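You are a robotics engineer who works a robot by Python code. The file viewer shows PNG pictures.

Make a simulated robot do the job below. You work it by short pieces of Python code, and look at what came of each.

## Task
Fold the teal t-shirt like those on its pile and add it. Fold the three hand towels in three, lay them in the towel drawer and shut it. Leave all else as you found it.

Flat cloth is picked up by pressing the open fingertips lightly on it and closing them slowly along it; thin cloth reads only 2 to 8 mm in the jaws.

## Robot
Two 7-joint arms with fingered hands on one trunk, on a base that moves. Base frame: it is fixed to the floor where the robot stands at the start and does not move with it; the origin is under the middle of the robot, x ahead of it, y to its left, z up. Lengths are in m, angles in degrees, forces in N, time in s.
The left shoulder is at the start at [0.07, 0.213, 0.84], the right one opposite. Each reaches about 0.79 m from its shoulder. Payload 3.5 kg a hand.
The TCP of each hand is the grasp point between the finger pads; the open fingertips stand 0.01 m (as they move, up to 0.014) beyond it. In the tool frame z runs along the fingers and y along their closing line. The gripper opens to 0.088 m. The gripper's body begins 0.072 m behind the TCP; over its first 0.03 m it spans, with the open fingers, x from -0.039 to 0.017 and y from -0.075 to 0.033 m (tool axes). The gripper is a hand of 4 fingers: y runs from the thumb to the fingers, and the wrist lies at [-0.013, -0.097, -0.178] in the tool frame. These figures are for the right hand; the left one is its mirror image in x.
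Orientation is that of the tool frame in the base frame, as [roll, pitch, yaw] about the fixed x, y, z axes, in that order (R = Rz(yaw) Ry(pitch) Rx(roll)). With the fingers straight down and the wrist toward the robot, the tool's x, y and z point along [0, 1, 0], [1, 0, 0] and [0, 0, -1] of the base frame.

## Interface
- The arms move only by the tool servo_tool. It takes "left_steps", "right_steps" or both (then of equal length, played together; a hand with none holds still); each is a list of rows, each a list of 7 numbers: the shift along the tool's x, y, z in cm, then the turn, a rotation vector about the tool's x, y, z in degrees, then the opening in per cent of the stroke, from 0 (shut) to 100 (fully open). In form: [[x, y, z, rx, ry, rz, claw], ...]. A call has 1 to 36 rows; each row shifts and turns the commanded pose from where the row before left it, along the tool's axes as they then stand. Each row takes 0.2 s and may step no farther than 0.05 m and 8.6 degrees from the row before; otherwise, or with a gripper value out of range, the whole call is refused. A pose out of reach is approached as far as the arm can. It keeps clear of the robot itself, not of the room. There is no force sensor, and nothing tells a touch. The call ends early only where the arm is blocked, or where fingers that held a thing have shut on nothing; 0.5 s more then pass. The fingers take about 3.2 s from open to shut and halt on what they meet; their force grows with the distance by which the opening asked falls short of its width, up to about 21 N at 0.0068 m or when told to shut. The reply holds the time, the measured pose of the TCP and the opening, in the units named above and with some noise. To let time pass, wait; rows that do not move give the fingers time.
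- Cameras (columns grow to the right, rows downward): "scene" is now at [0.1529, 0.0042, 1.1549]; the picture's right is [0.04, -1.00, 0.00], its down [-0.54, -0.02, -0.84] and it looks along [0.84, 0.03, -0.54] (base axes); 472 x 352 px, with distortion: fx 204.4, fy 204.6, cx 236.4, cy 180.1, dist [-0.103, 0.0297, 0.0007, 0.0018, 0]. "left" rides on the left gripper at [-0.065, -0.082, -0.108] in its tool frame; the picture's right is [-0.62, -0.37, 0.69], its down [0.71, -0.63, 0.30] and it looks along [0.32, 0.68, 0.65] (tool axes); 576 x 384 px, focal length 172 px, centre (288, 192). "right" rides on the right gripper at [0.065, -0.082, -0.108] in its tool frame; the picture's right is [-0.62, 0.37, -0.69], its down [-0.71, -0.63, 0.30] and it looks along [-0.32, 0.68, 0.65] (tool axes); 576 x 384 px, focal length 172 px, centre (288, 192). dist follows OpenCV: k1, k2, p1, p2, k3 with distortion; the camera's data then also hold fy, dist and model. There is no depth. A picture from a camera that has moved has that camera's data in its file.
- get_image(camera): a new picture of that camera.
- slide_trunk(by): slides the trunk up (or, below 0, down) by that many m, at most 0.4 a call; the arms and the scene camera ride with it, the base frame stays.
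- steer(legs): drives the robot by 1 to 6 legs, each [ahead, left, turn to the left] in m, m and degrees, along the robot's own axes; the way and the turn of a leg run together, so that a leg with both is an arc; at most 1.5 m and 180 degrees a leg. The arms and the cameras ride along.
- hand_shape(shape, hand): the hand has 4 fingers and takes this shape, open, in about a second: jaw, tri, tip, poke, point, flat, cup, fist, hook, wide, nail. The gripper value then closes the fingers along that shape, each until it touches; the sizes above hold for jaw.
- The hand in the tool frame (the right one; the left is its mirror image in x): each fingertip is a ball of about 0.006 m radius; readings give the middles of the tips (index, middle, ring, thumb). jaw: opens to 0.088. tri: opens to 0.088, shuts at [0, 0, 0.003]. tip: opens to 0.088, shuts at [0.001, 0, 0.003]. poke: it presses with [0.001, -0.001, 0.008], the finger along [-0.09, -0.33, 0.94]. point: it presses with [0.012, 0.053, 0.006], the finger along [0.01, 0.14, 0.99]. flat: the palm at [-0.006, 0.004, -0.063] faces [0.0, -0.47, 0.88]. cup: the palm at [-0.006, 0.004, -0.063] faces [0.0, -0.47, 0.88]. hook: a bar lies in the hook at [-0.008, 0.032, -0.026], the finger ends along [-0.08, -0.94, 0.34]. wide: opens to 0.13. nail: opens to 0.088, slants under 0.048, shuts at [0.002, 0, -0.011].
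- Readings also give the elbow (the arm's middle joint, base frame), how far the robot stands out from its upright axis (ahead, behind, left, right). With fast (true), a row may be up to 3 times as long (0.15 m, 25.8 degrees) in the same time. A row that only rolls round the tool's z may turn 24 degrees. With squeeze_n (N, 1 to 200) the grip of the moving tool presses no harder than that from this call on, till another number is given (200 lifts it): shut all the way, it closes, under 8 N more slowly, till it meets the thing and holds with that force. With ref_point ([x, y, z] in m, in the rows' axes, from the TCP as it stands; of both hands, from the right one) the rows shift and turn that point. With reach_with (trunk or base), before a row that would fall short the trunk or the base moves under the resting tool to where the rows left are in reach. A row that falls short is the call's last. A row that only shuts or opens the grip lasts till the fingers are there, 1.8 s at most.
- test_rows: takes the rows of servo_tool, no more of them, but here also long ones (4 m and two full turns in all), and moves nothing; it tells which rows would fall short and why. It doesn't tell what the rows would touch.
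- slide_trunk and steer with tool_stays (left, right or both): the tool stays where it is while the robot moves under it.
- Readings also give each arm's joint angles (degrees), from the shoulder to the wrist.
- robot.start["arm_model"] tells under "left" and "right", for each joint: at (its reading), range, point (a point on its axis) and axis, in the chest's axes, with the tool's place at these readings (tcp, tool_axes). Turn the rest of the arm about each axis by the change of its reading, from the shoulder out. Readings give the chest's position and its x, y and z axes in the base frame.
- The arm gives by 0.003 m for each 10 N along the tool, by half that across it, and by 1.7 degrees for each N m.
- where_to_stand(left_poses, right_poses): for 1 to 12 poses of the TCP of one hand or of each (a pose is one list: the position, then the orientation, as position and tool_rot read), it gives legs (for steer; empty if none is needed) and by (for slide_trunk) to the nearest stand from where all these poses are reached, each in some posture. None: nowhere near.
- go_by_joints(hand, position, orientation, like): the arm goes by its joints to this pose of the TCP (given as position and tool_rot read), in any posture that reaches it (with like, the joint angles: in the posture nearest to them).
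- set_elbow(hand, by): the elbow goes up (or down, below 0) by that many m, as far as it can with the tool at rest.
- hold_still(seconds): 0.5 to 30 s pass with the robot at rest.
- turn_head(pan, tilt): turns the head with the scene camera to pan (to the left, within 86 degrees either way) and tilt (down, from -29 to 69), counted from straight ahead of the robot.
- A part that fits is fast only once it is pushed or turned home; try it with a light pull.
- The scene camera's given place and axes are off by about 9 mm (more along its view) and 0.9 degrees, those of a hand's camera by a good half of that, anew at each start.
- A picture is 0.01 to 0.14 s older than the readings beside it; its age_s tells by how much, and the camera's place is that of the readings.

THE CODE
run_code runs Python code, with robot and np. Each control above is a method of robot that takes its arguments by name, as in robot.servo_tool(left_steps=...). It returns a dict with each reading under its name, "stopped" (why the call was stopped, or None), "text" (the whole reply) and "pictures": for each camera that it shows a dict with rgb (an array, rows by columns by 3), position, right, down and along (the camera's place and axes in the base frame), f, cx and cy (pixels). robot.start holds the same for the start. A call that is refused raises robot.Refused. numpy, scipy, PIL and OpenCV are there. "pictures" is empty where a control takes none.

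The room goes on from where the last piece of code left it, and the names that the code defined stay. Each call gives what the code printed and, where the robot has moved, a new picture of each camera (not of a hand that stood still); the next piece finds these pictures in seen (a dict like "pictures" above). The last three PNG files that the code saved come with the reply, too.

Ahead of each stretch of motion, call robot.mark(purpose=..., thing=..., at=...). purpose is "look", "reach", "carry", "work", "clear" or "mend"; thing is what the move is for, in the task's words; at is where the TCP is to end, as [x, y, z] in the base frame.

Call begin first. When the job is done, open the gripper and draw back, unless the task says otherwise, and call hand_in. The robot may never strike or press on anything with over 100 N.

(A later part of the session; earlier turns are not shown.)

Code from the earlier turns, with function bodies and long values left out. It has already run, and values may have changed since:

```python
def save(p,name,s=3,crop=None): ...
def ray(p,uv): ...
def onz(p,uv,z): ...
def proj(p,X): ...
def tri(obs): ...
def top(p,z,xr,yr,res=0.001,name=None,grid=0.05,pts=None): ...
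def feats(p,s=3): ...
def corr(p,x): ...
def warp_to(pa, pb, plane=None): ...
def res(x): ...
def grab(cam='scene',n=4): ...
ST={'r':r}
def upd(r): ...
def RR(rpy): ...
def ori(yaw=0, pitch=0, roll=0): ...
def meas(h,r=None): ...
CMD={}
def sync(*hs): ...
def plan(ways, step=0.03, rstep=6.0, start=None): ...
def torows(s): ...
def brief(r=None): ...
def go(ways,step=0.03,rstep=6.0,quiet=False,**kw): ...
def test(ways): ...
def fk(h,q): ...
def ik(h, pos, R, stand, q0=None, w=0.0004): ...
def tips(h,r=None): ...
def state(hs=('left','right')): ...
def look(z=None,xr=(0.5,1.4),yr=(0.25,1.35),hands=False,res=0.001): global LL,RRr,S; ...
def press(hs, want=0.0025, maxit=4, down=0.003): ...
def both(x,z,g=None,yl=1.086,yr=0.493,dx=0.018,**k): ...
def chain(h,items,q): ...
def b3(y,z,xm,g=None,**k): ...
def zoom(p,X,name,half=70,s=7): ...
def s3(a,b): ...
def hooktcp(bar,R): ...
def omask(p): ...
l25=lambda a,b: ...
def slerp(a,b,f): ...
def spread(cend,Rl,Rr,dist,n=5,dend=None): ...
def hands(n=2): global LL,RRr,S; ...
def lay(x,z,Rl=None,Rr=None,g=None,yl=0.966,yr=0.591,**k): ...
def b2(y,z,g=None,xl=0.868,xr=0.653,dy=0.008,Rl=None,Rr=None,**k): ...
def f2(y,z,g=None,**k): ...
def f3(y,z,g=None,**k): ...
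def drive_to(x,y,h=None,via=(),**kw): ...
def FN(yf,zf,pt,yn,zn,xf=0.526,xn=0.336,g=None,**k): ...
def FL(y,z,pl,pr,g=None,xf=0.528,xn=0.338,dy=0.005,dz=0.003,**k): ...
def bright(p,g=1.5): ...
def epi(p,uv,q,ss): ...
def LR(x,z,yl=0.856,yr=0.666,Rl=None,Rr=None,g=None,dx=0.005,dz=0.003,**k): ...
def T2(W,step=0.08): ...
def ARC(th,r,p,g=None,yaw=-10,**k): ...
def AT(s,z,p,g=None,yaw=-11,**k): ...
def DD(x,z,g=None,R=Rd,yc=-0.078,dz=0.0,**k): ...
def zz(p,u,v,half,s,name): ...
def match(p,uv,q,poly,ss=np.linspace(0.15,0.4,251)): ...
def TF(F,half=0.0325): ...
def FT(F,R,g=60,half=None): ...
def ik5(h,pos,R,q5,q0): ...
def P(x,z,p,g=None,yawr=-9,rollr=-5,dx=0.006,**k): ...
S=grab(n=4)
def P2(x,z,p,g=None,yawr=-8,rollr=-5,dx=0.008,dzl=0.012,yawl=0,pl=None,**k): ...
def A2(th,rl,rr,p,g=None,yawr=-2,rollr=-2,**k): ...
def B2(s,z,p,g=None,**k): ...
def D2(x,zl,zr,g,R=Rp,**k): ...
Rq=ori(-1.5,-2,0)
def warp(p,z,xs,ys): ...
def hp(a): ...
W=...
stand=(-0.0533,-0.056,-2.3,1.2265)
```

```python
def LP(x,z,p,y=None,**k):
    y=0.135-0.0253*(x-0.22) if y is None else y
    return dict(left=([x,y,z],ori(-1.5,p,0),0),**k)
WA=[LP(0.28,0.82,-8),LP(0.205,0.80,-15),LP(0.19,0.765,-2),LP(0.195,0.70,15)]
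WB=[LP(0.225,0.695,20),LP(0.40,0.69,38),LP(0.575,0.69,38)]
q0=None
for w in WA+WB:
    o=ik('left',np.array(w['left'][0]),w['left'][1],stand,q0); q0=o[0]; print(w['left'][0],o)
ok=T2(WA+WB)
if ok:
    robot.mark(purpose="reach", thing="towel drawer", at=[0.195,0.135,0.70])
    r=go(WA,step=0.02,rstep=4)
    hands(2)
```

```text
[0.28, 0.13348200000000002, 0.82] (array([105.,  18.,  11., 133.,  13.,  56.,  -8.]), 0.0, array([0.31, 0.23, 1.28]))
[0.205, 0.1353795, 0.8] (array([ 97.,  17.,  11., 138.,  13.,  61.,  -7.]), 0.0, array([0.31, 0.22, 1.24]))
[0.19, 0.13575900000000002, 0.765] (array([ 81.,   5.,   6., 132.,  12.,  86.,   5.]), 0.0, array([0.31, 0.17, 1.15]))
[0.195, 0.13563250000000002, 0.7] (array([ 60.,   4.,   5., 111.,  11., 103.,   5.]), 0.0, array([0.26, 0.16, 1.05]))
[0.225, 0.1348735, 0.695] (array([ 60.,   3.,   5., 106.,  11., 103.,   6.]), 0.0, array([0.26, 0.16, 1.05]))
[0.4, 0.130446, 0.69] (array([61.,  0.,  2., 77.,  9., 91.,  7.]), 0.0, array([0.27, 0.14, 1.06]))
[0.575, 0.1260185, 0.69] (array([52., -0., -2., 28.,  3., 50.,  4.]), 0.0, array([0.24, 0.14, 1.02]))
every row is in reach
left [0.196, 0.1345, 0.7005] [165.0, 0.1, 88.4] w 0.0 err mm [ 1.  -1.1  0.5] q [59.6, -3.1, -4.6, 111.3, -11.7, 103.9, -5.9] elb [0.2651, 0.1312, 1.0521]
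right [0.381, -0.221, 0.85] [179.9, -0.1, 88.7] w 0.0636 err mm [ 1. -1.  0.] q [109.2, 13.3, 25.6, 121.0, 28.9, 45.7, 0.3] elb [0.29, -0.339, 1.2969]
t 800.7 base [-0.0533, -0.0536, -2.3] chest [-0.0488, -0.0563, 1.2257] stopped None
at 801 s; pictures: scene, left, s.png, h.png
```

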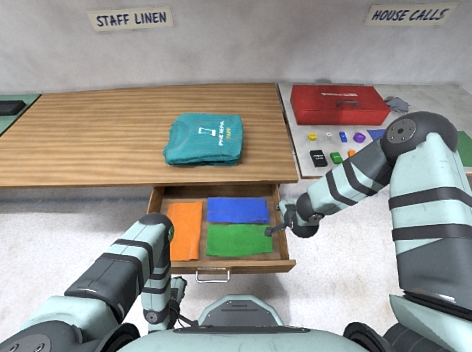

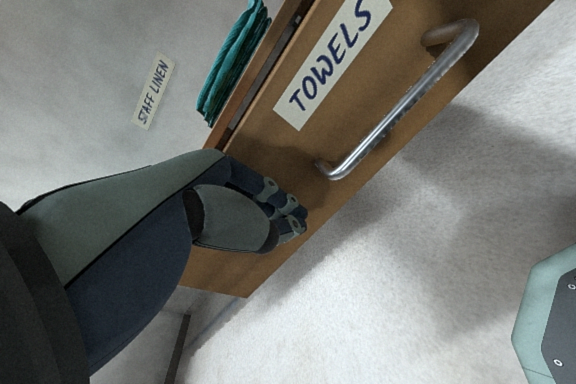

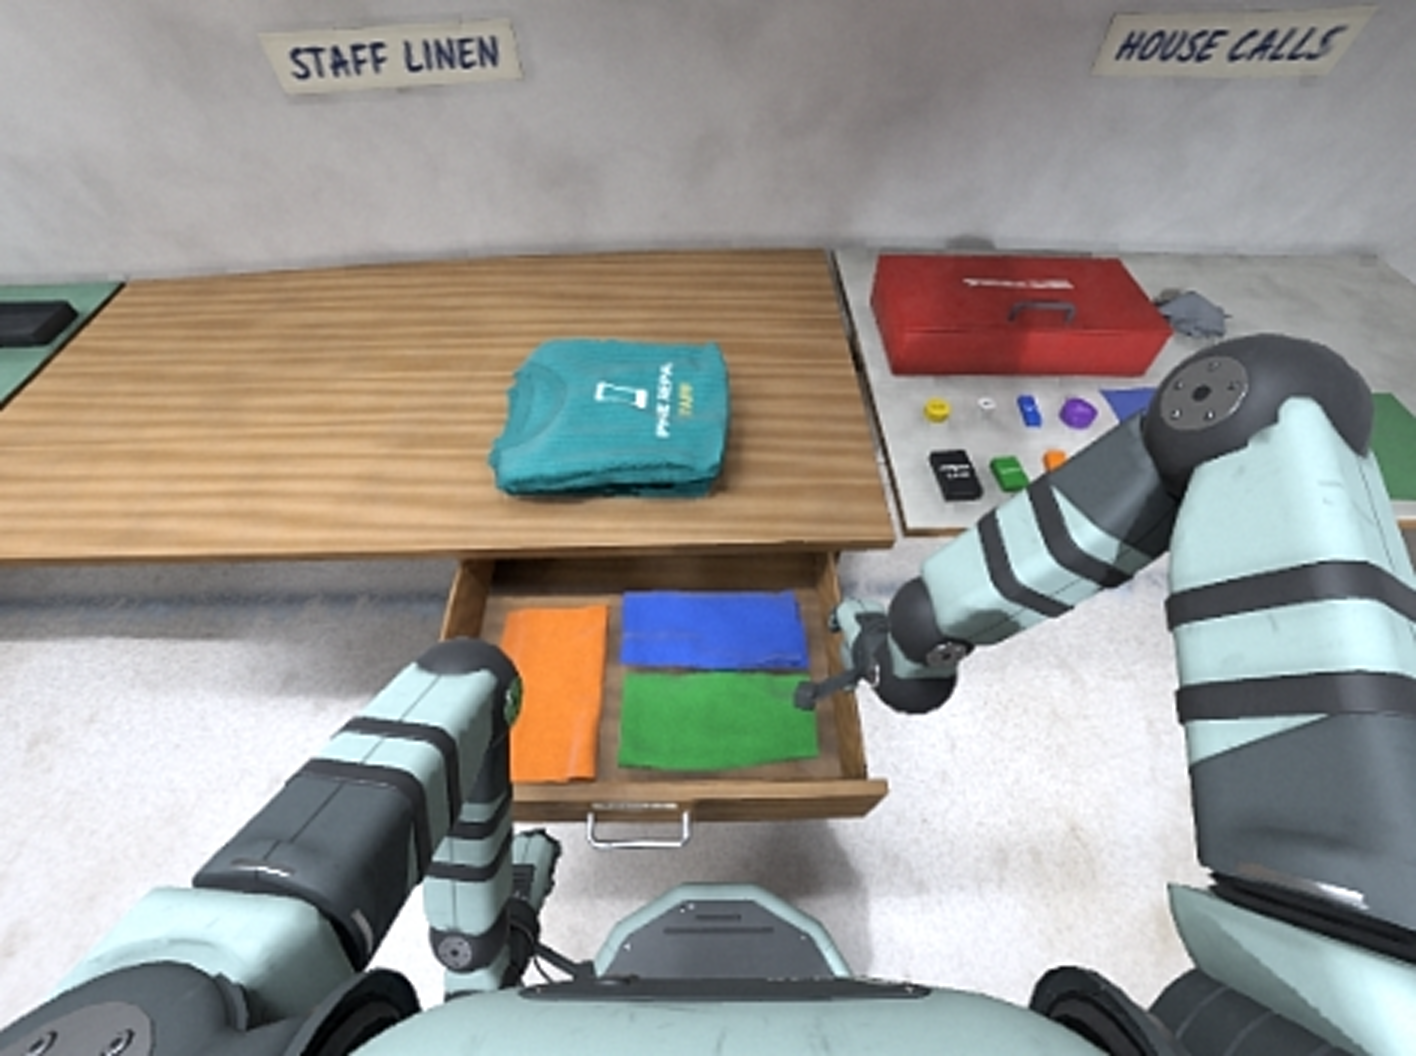

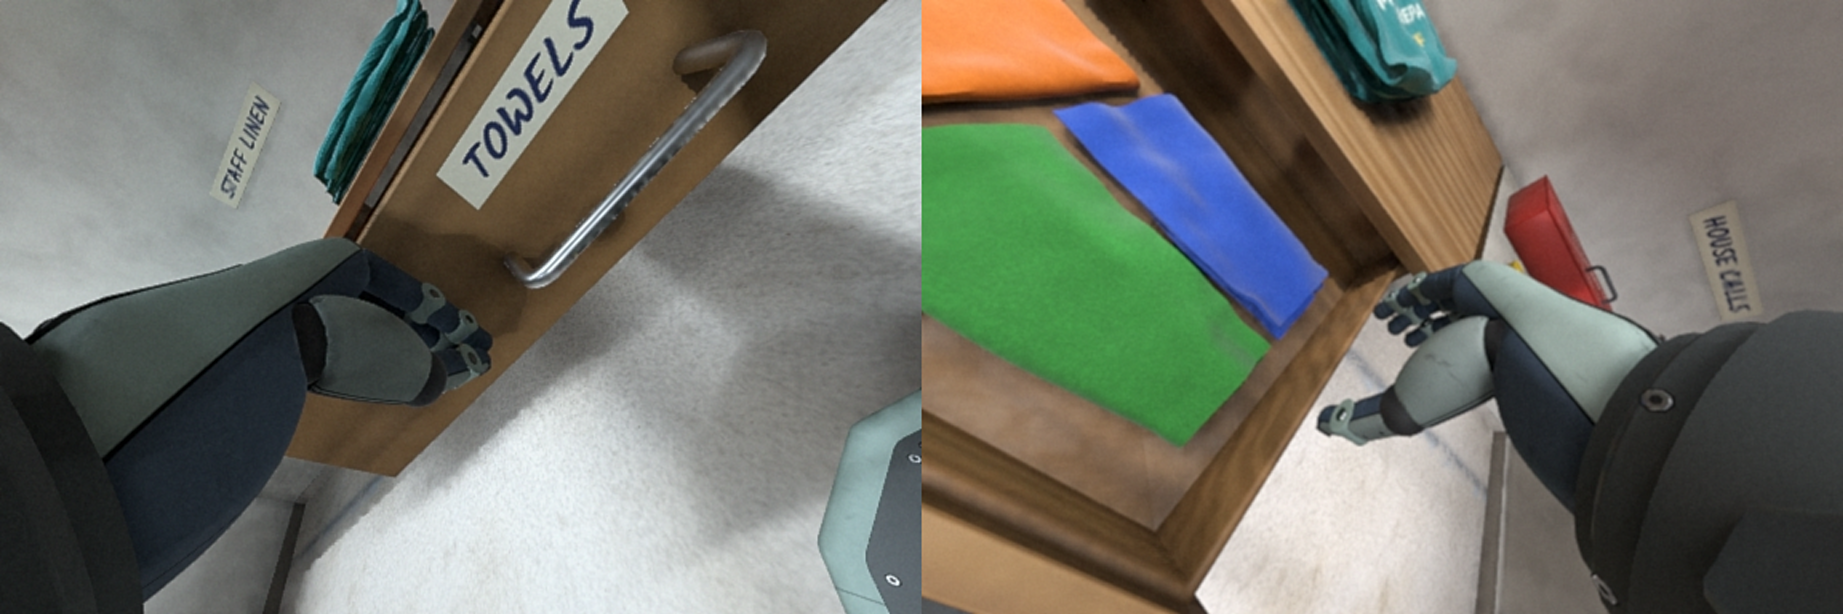

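```python
robot.mark(purpose="work", thing="towel drawer", at=[0.567,0.126,0.69])
W=[LP(0.235,0.697,20,step=0.008),LP(0.40,0.69,36,step=0.014),LP(0.50,0.69,36,step=0.014),LP(0.52,0.69,36,step=0.007)]
r=go(W)
hands(2)
top(S,0.77,(0.35,0.7),(-0.35,0.4),0.0008,'a.png')
```

```text
left [0.5145, 0.1266, 0.6904] [143.6, -0.1, 88.9] w 0.0 err mm [-5.5 -0.8  0.4] q [62.9, 3.0, 3.5, 58.0, -6.7, 68.3, -8.8] elb [0.2761, 0.1579, 1.0659]
right [0.3803, -0.221, 0.8507] [179.8, -0.1, 88.7] w 0.0636 err mm [ 0.3 -1.   0.7] q [109.2, 13.3, 25.6, 120.8, 28.8, 45.5, 0.1] elb [0.29, -0.338, 1.2968]
t 807.0 base [-0.0533, -0.0536, -2.3] chest [-0.0512, -0.0563, 1.2258] stopped None
at 807 s; pictures: scene, left, s.png, h.png, a.png
```

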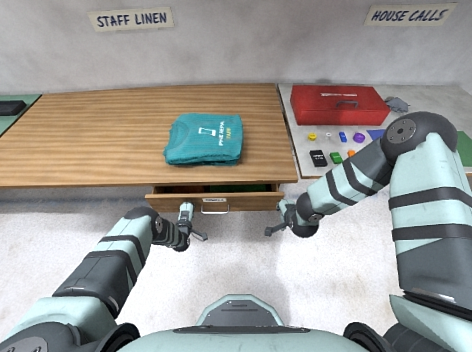

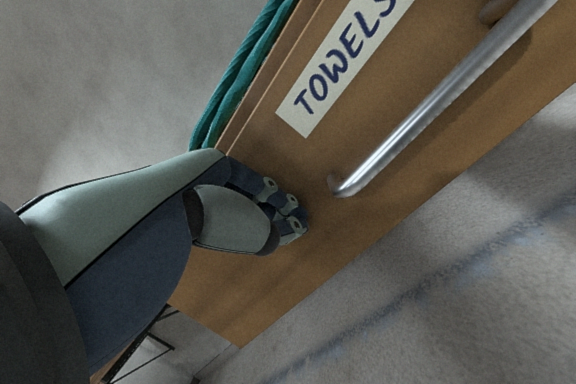

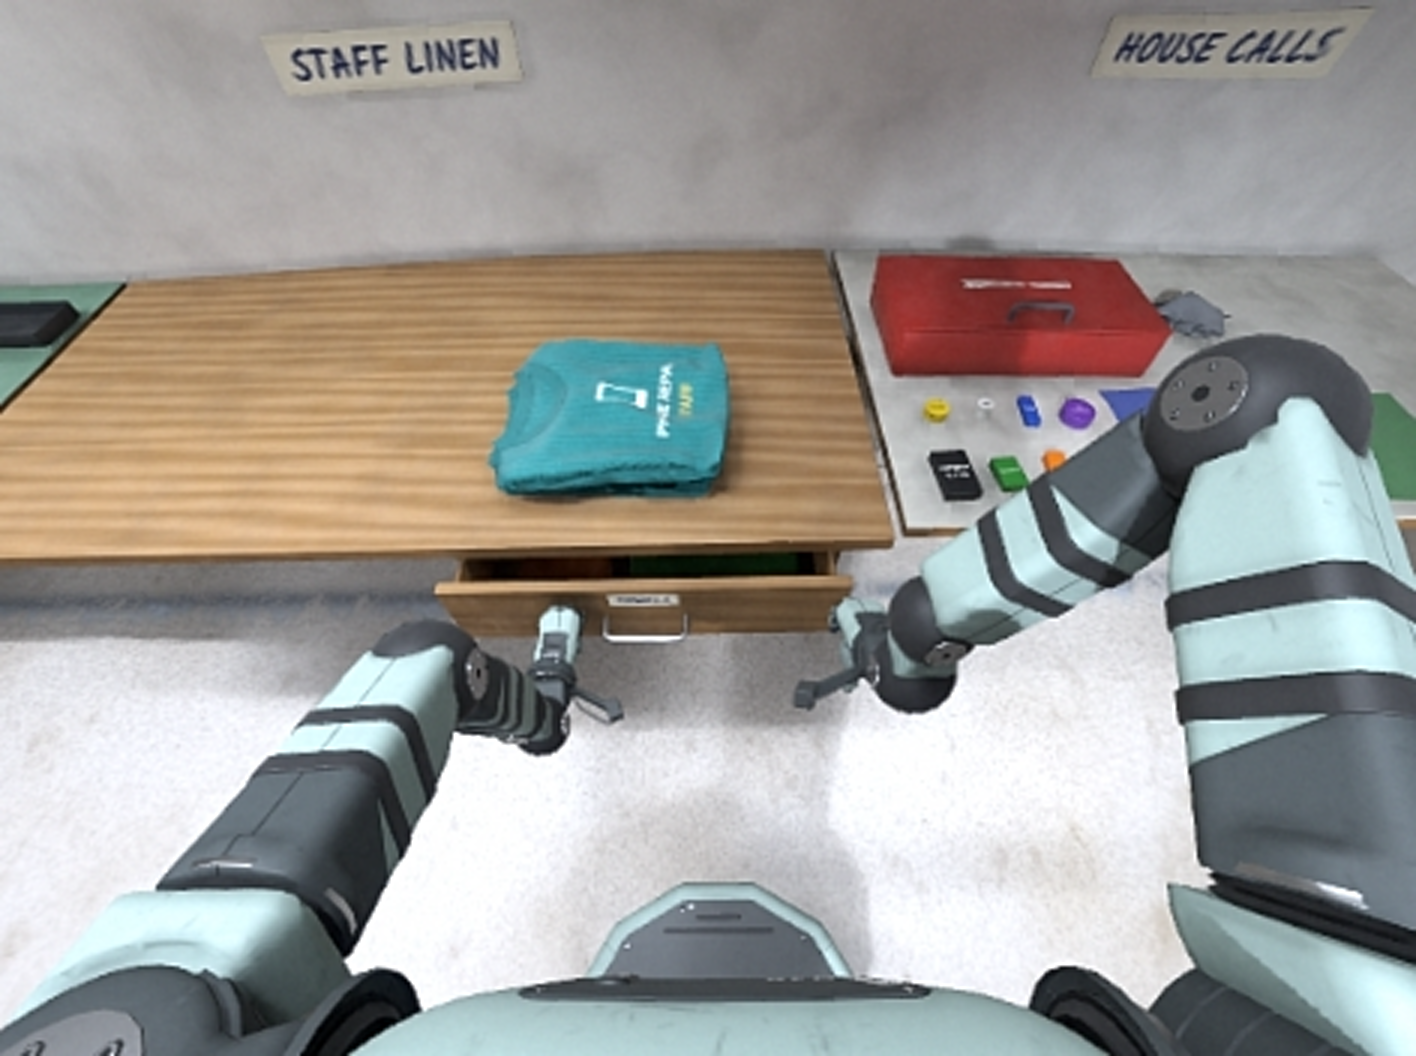

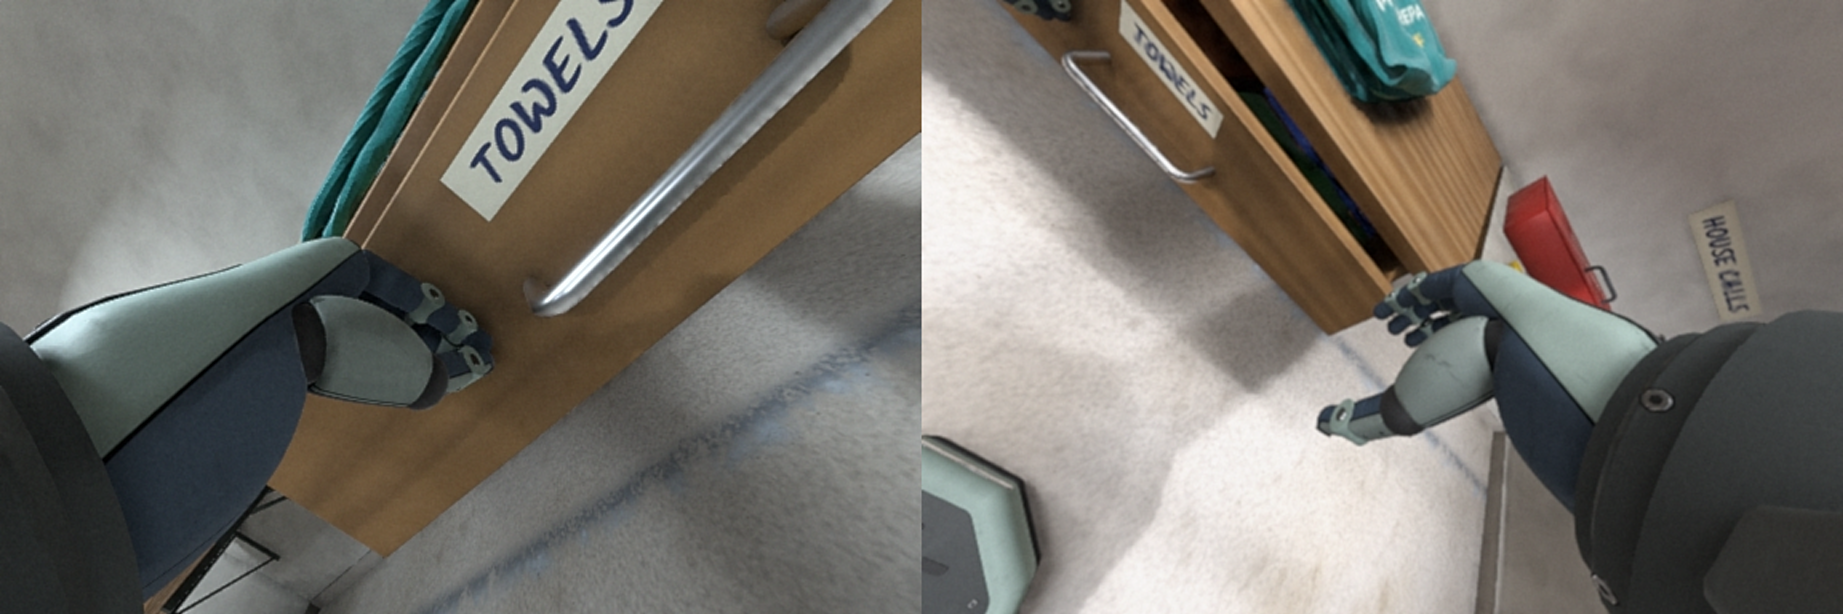

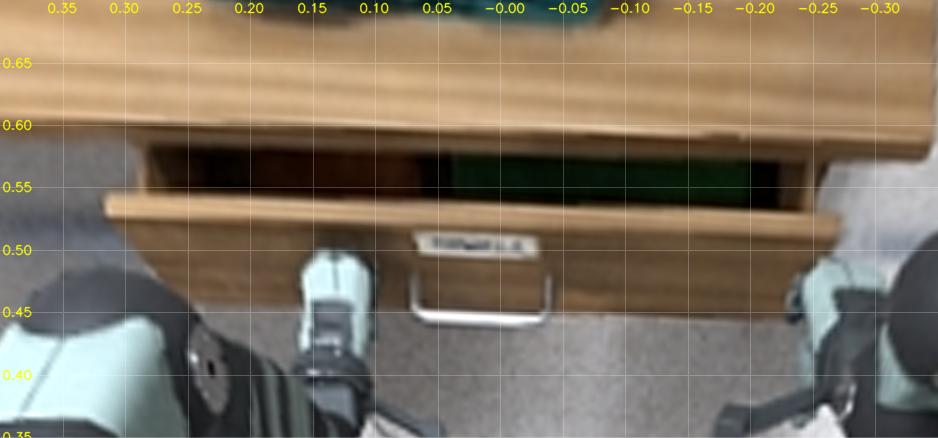

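```python
r=go([LP(0.555,0.69,36,step=0.008),LP(0.572,0.69,36,step=0.004)])
log=[]
x=0.572
for i in range(4):
    m=np.array(ST['r']['left_position']); e=(x-m[0])*1000
    log.append((x,m[0],round(e,1)))
    if e>9.5 or ST['r']['stopped']: break
    x+=0.004
    r=go([LP(x,0.69,36,step=0.004)],quiet=True)
m=np.array(ST['r']['left_position']); print(log,(x,m[0],(x-m[0])*1000))
hands(2)
top(S,0.77,(0.35,0.7),(-0.35,0.4),0.0008,'a.png')
```

```text
left [0.5679, 0.1251, 0.6902] [143.4, -0.2, 88.9] w 0.0 err mm [-4.1 -1.   0.2] q [57.4, 2.5, 5.1, 38.3, -4.5, 54.2, -7.6] elb [0.2589, 0.155, 1.0431]
right [0.3802, -0.2211, 0.8506] [179.8, -0.1, 88.7] w 0.0636 err mm [ 0.2 -1.1  0.6] q [109.2, 13.3, 25.6, 120.8, 28.8, 45.5, 0.1] elb [0.2899, -0.338, 1.296]
t 809.3 base [-0.0533, -0.0536, -2.3] chest [-0.0514, -0.0565, 1.2258] stopped None
[(0.572, np.float64(0.5679), np.float64(4.1)), (0.576, np.float64(0.5717), np.float64(4.3)), (0.58, np.float64(0.5761), np.float64(3.9)), (0.584, np.float64(0.5779), np.float64(6.1))] (0.588, np.float64(0.5789), np.float64(9.099999999999998))
at 812 s; pictures: scene, left, s.png, h.png, a.png
```

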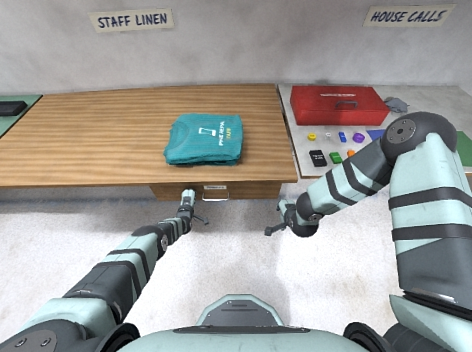

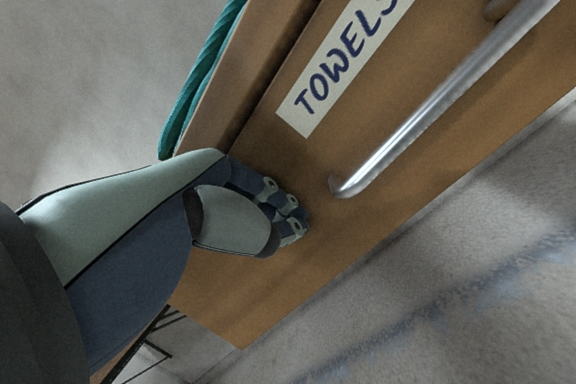

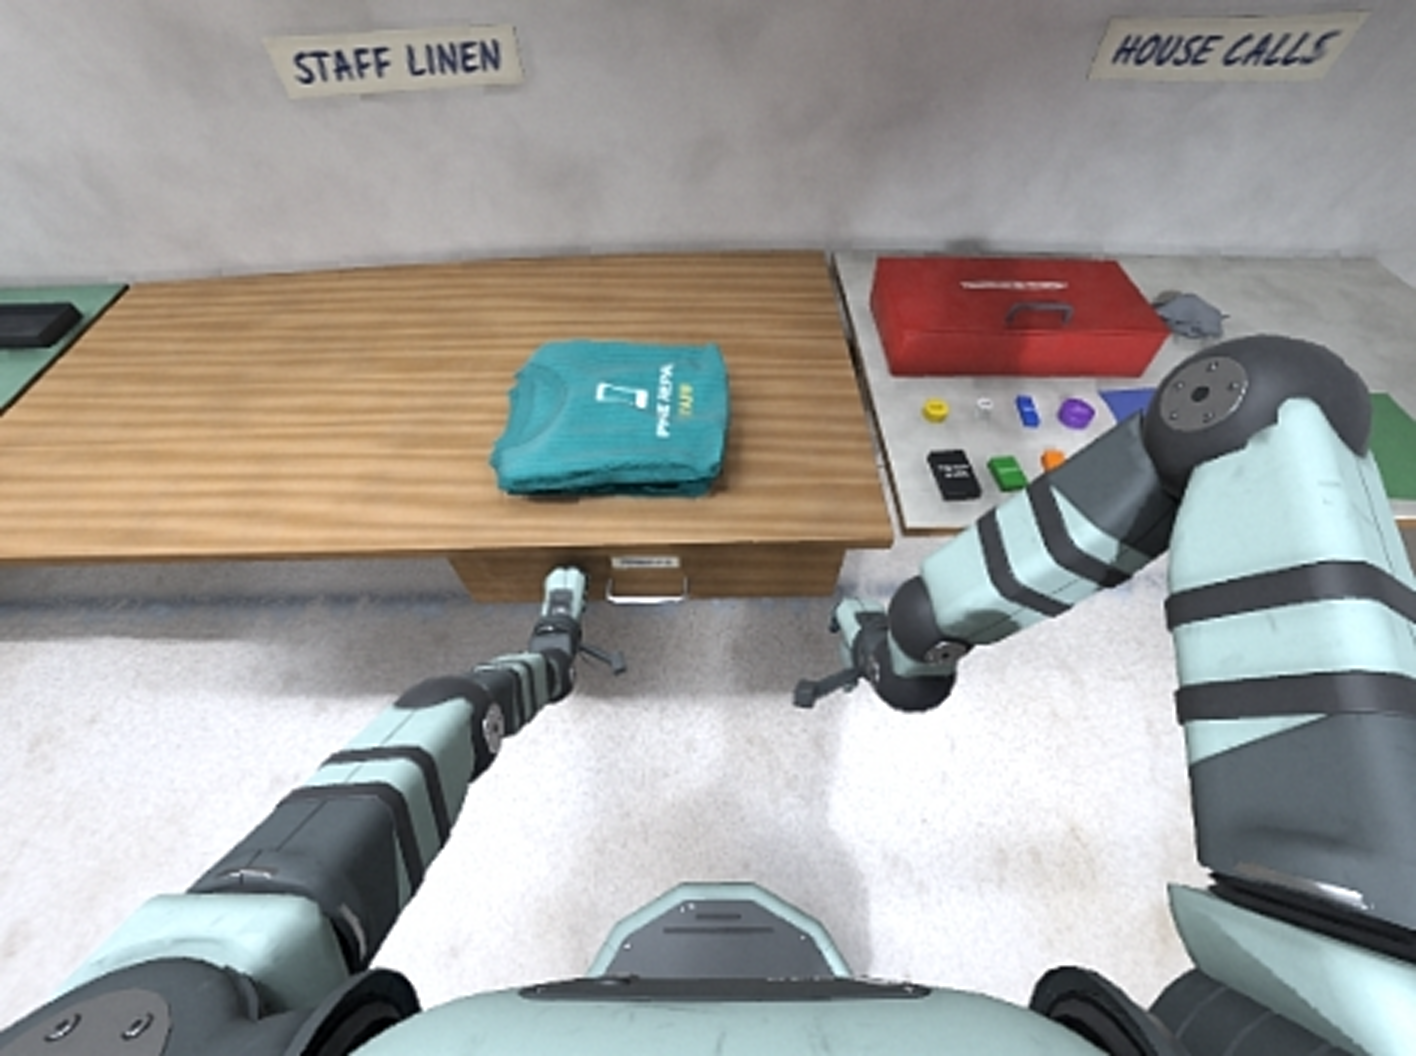

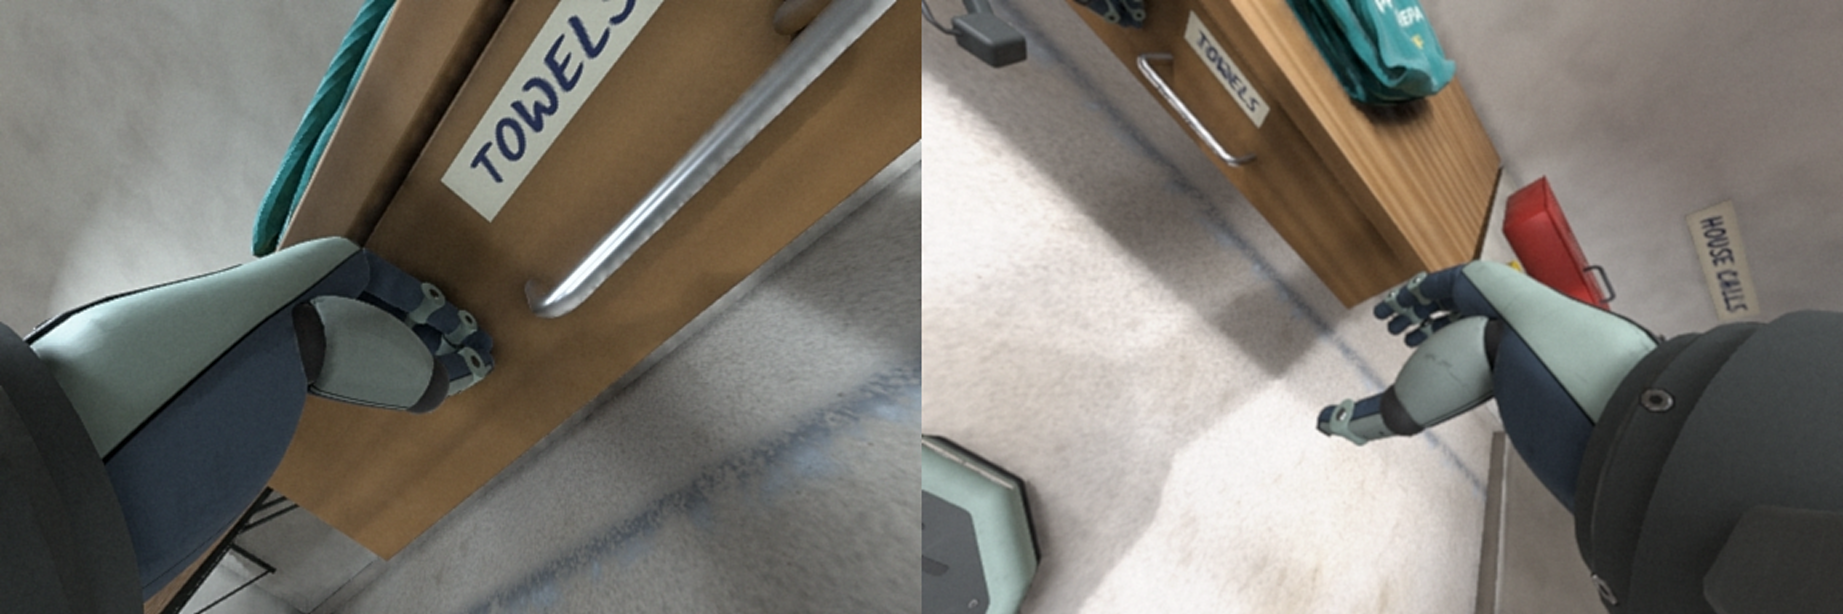

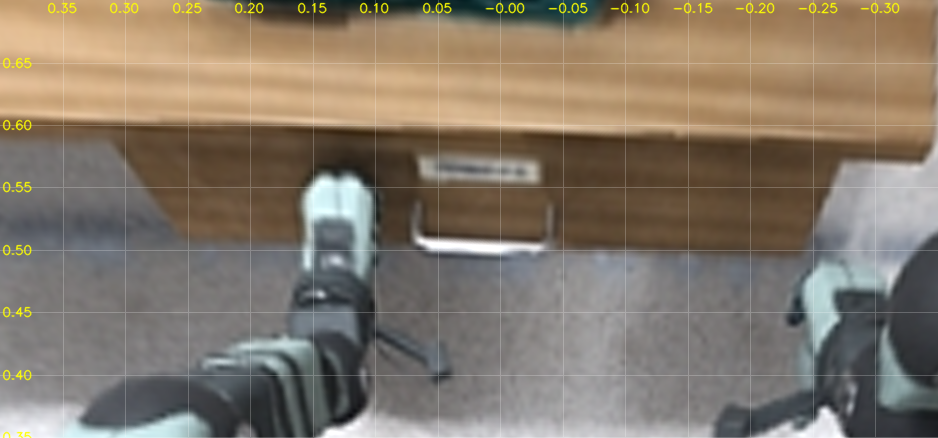

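```python
robot.mark(purpose="clear", thing="towel drawer", at=[0.38,0.14,0.78])
W=[dict(left=([0.555,0.126,0.69],ori(-1.5,36,0),0),right=(CMD['right'][0],None,75),step=0.012),
   dict(left=([0.48,0.13,0.715],ori(-1.5,28,0),35),right=(CMD['right'][0],None,90),step=0.02),
   dict(left=([0.38,0.14,0.79],ori(-1.5,8,0),100),right=(CMD['right'][0],None,100),step=0.015)]
if T2(W): r=go(W)
hands(4)
top(S,0.696,(0.40,0.7),(-0.35,0.4),0.0008,'a.png')
```

```text
every row is in reach
left [0.3809, 0.138, 0.7903] [171.9, 0.0, 88.6] w 0.065 err mm [ 0.9 -2.   0.3] q [98.3, 8.3, 2.1, 116.9, -5.9, 63.4, -12.6] elb [0.3209, 0.184, 1.2402]
right [0.3812, -0.2209, 0.8501] [179.9, -0.1, 88.7] w 0.0832 err mm [ 1.2 -0.9  0.1] q [109.1, 13.3, 25.6, 121.0, 28.9, 45.9, 0.3] elb [0.29, -0.338, 1.297]
t 815.9 base [-0.0533, -0.0536, -2.3] chest [-0.0485, -0.0561, 1.2264] stopped None
at 816 s; pictures: scene, right, left, s.png, h.png, a.png
```

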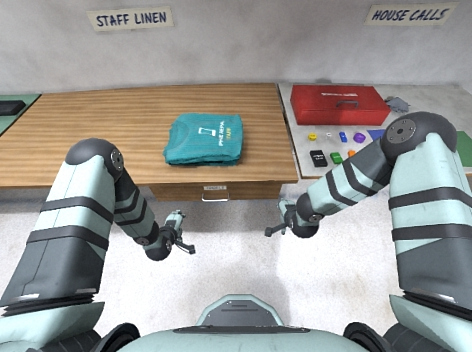

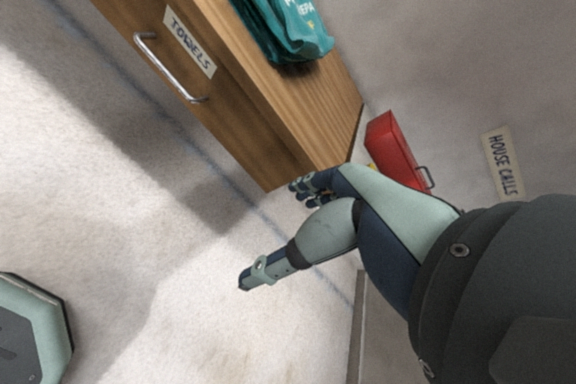

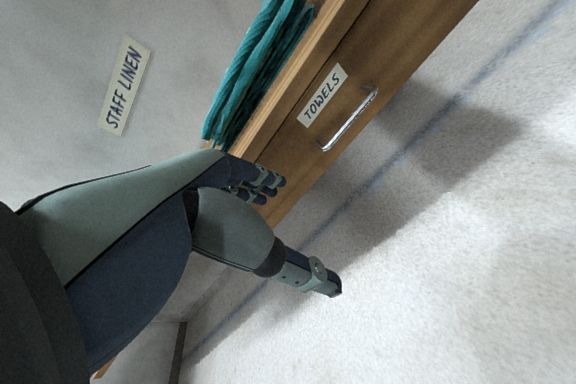

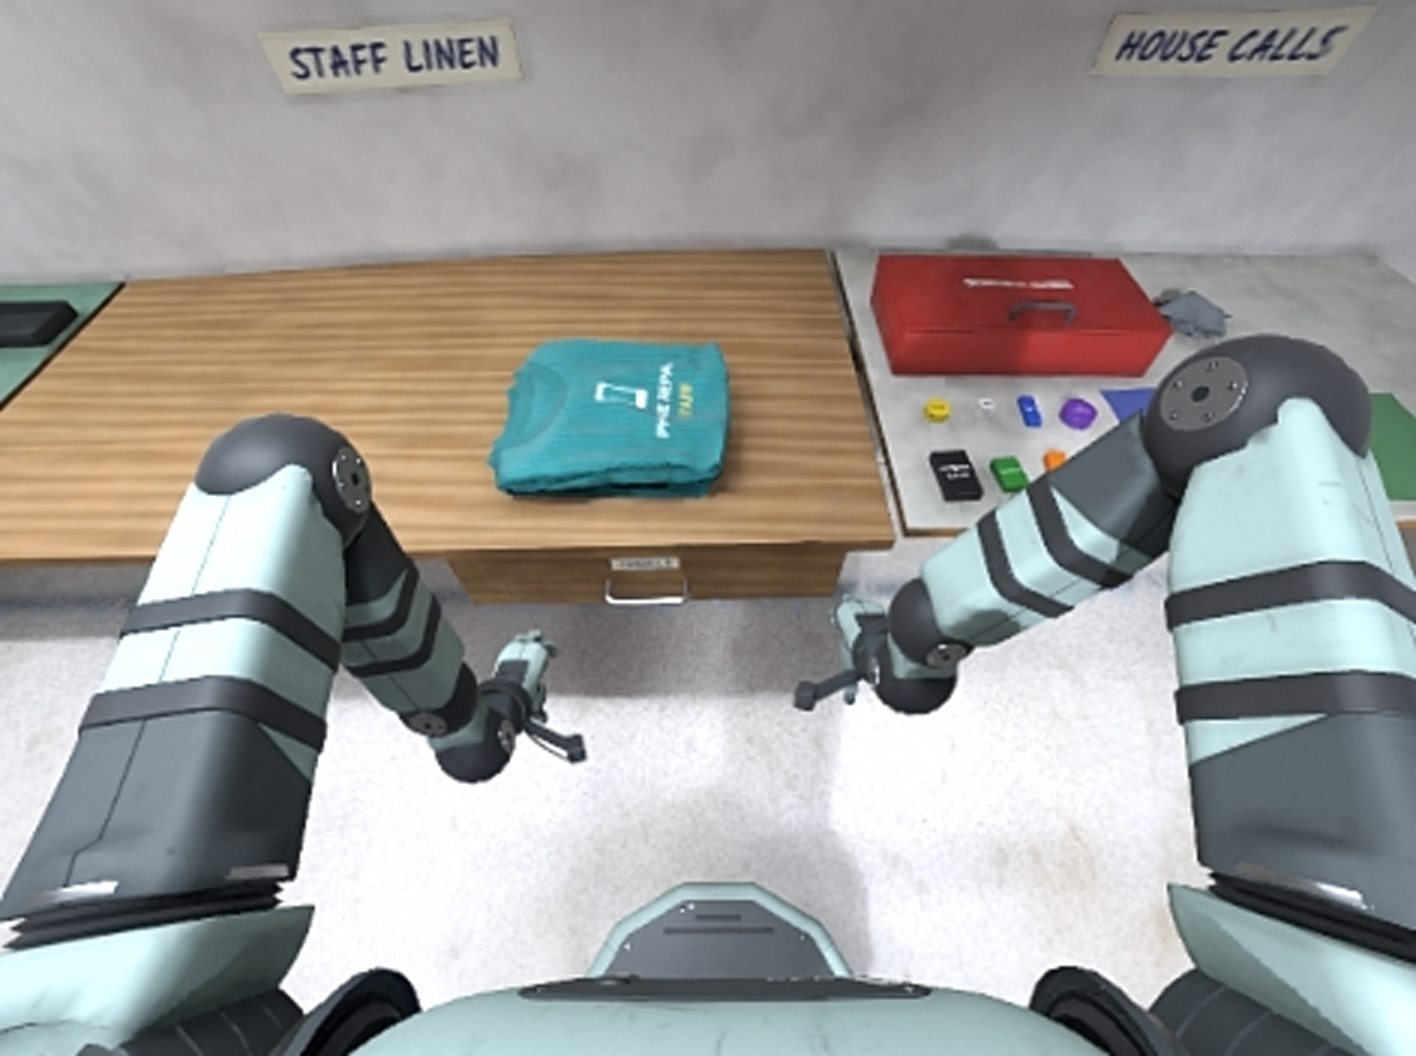

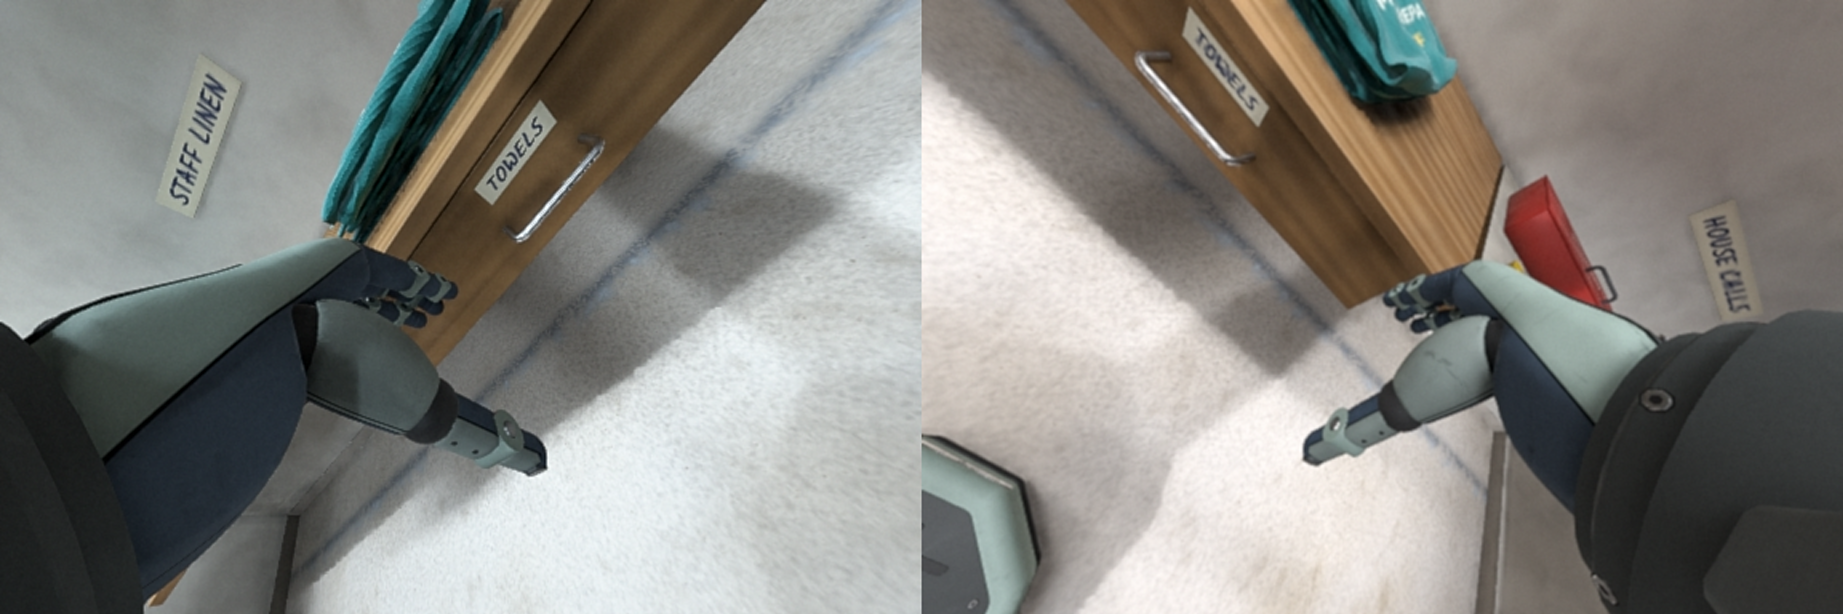

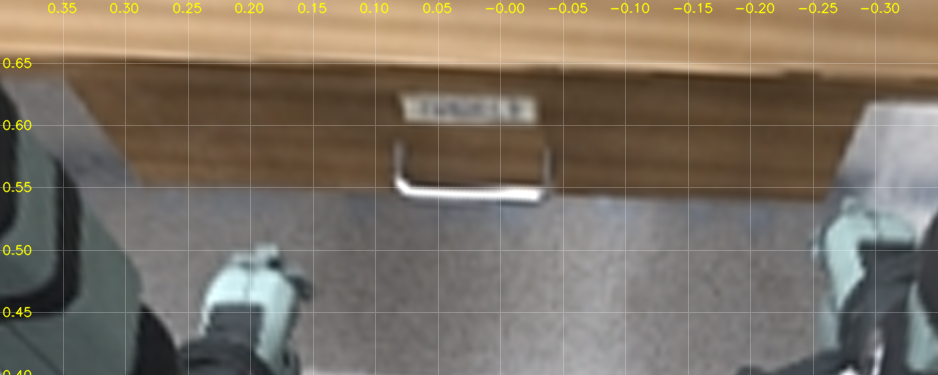

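```python
p0=robot.start['pictures']['scene']
from PIL import Image
Image.fromarray(np.asarray(p0['rgb']).astype(np.uint8)).resize((1416,1056),Image.LANCZOS).save('start.png')
top(S,0.797,(0.5,1.35),(-1.2,1.3),0.0016,'a.png')
top(p0,0.797,(0.5,1.35),(-1.2,1.3),0.0016,'b.png')
```

```text
at 816 s; pictures: start.png, a.png, b.png
```

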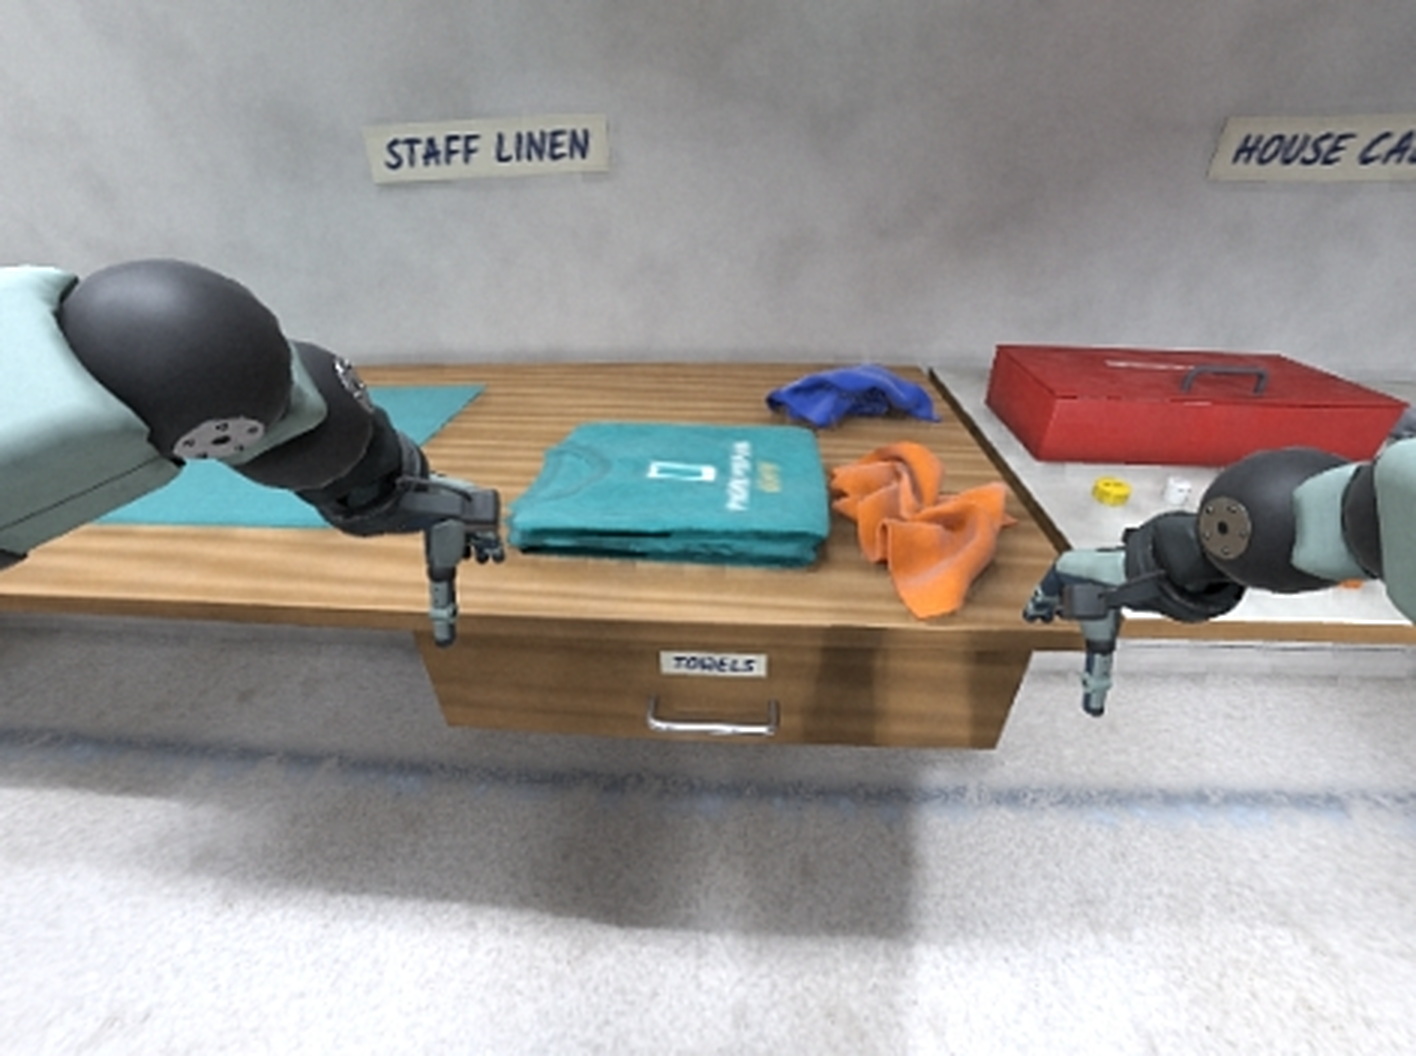

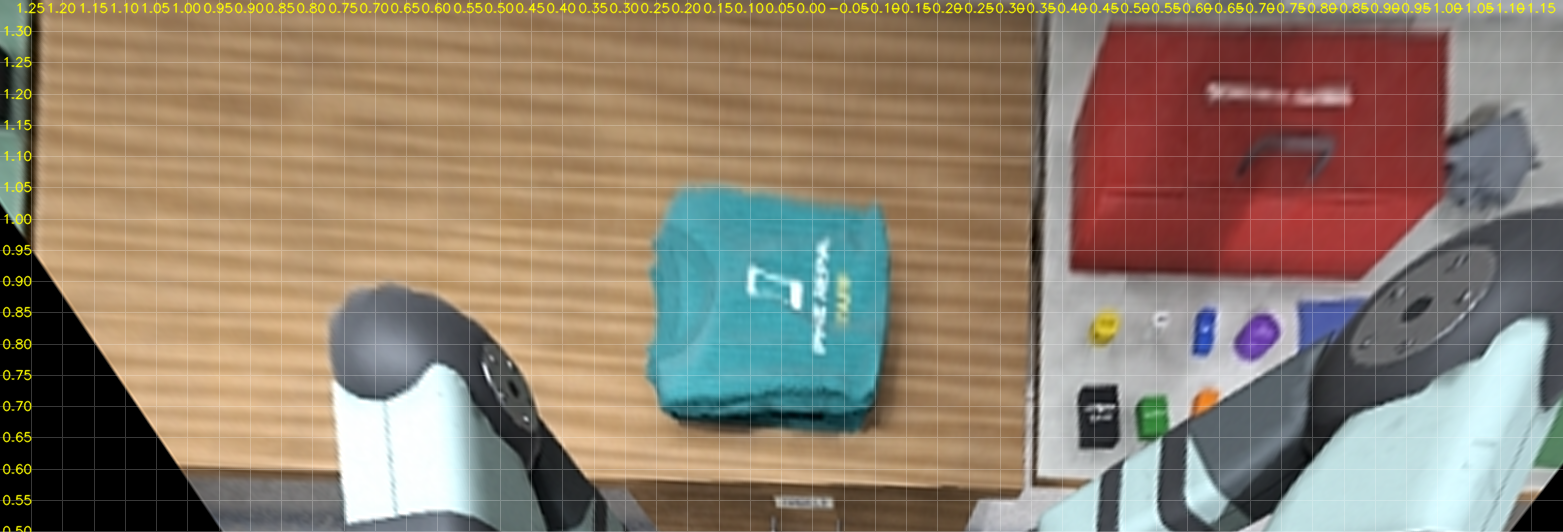

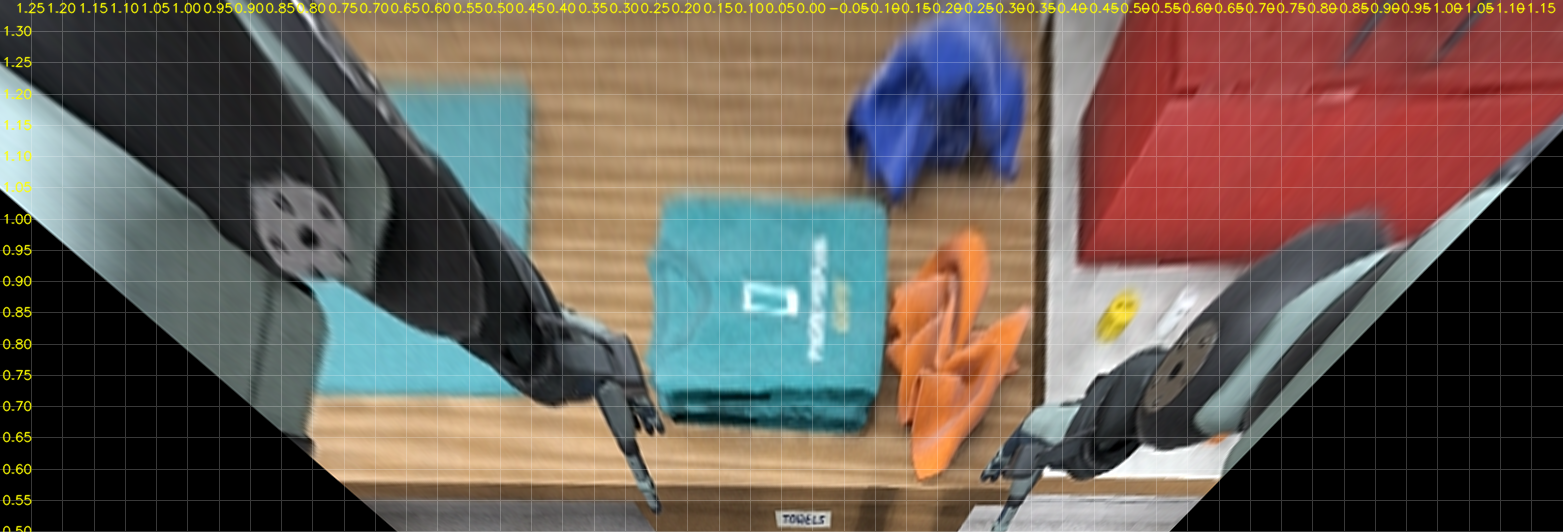

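Request:
hand_in()

```text
Handed in.
```

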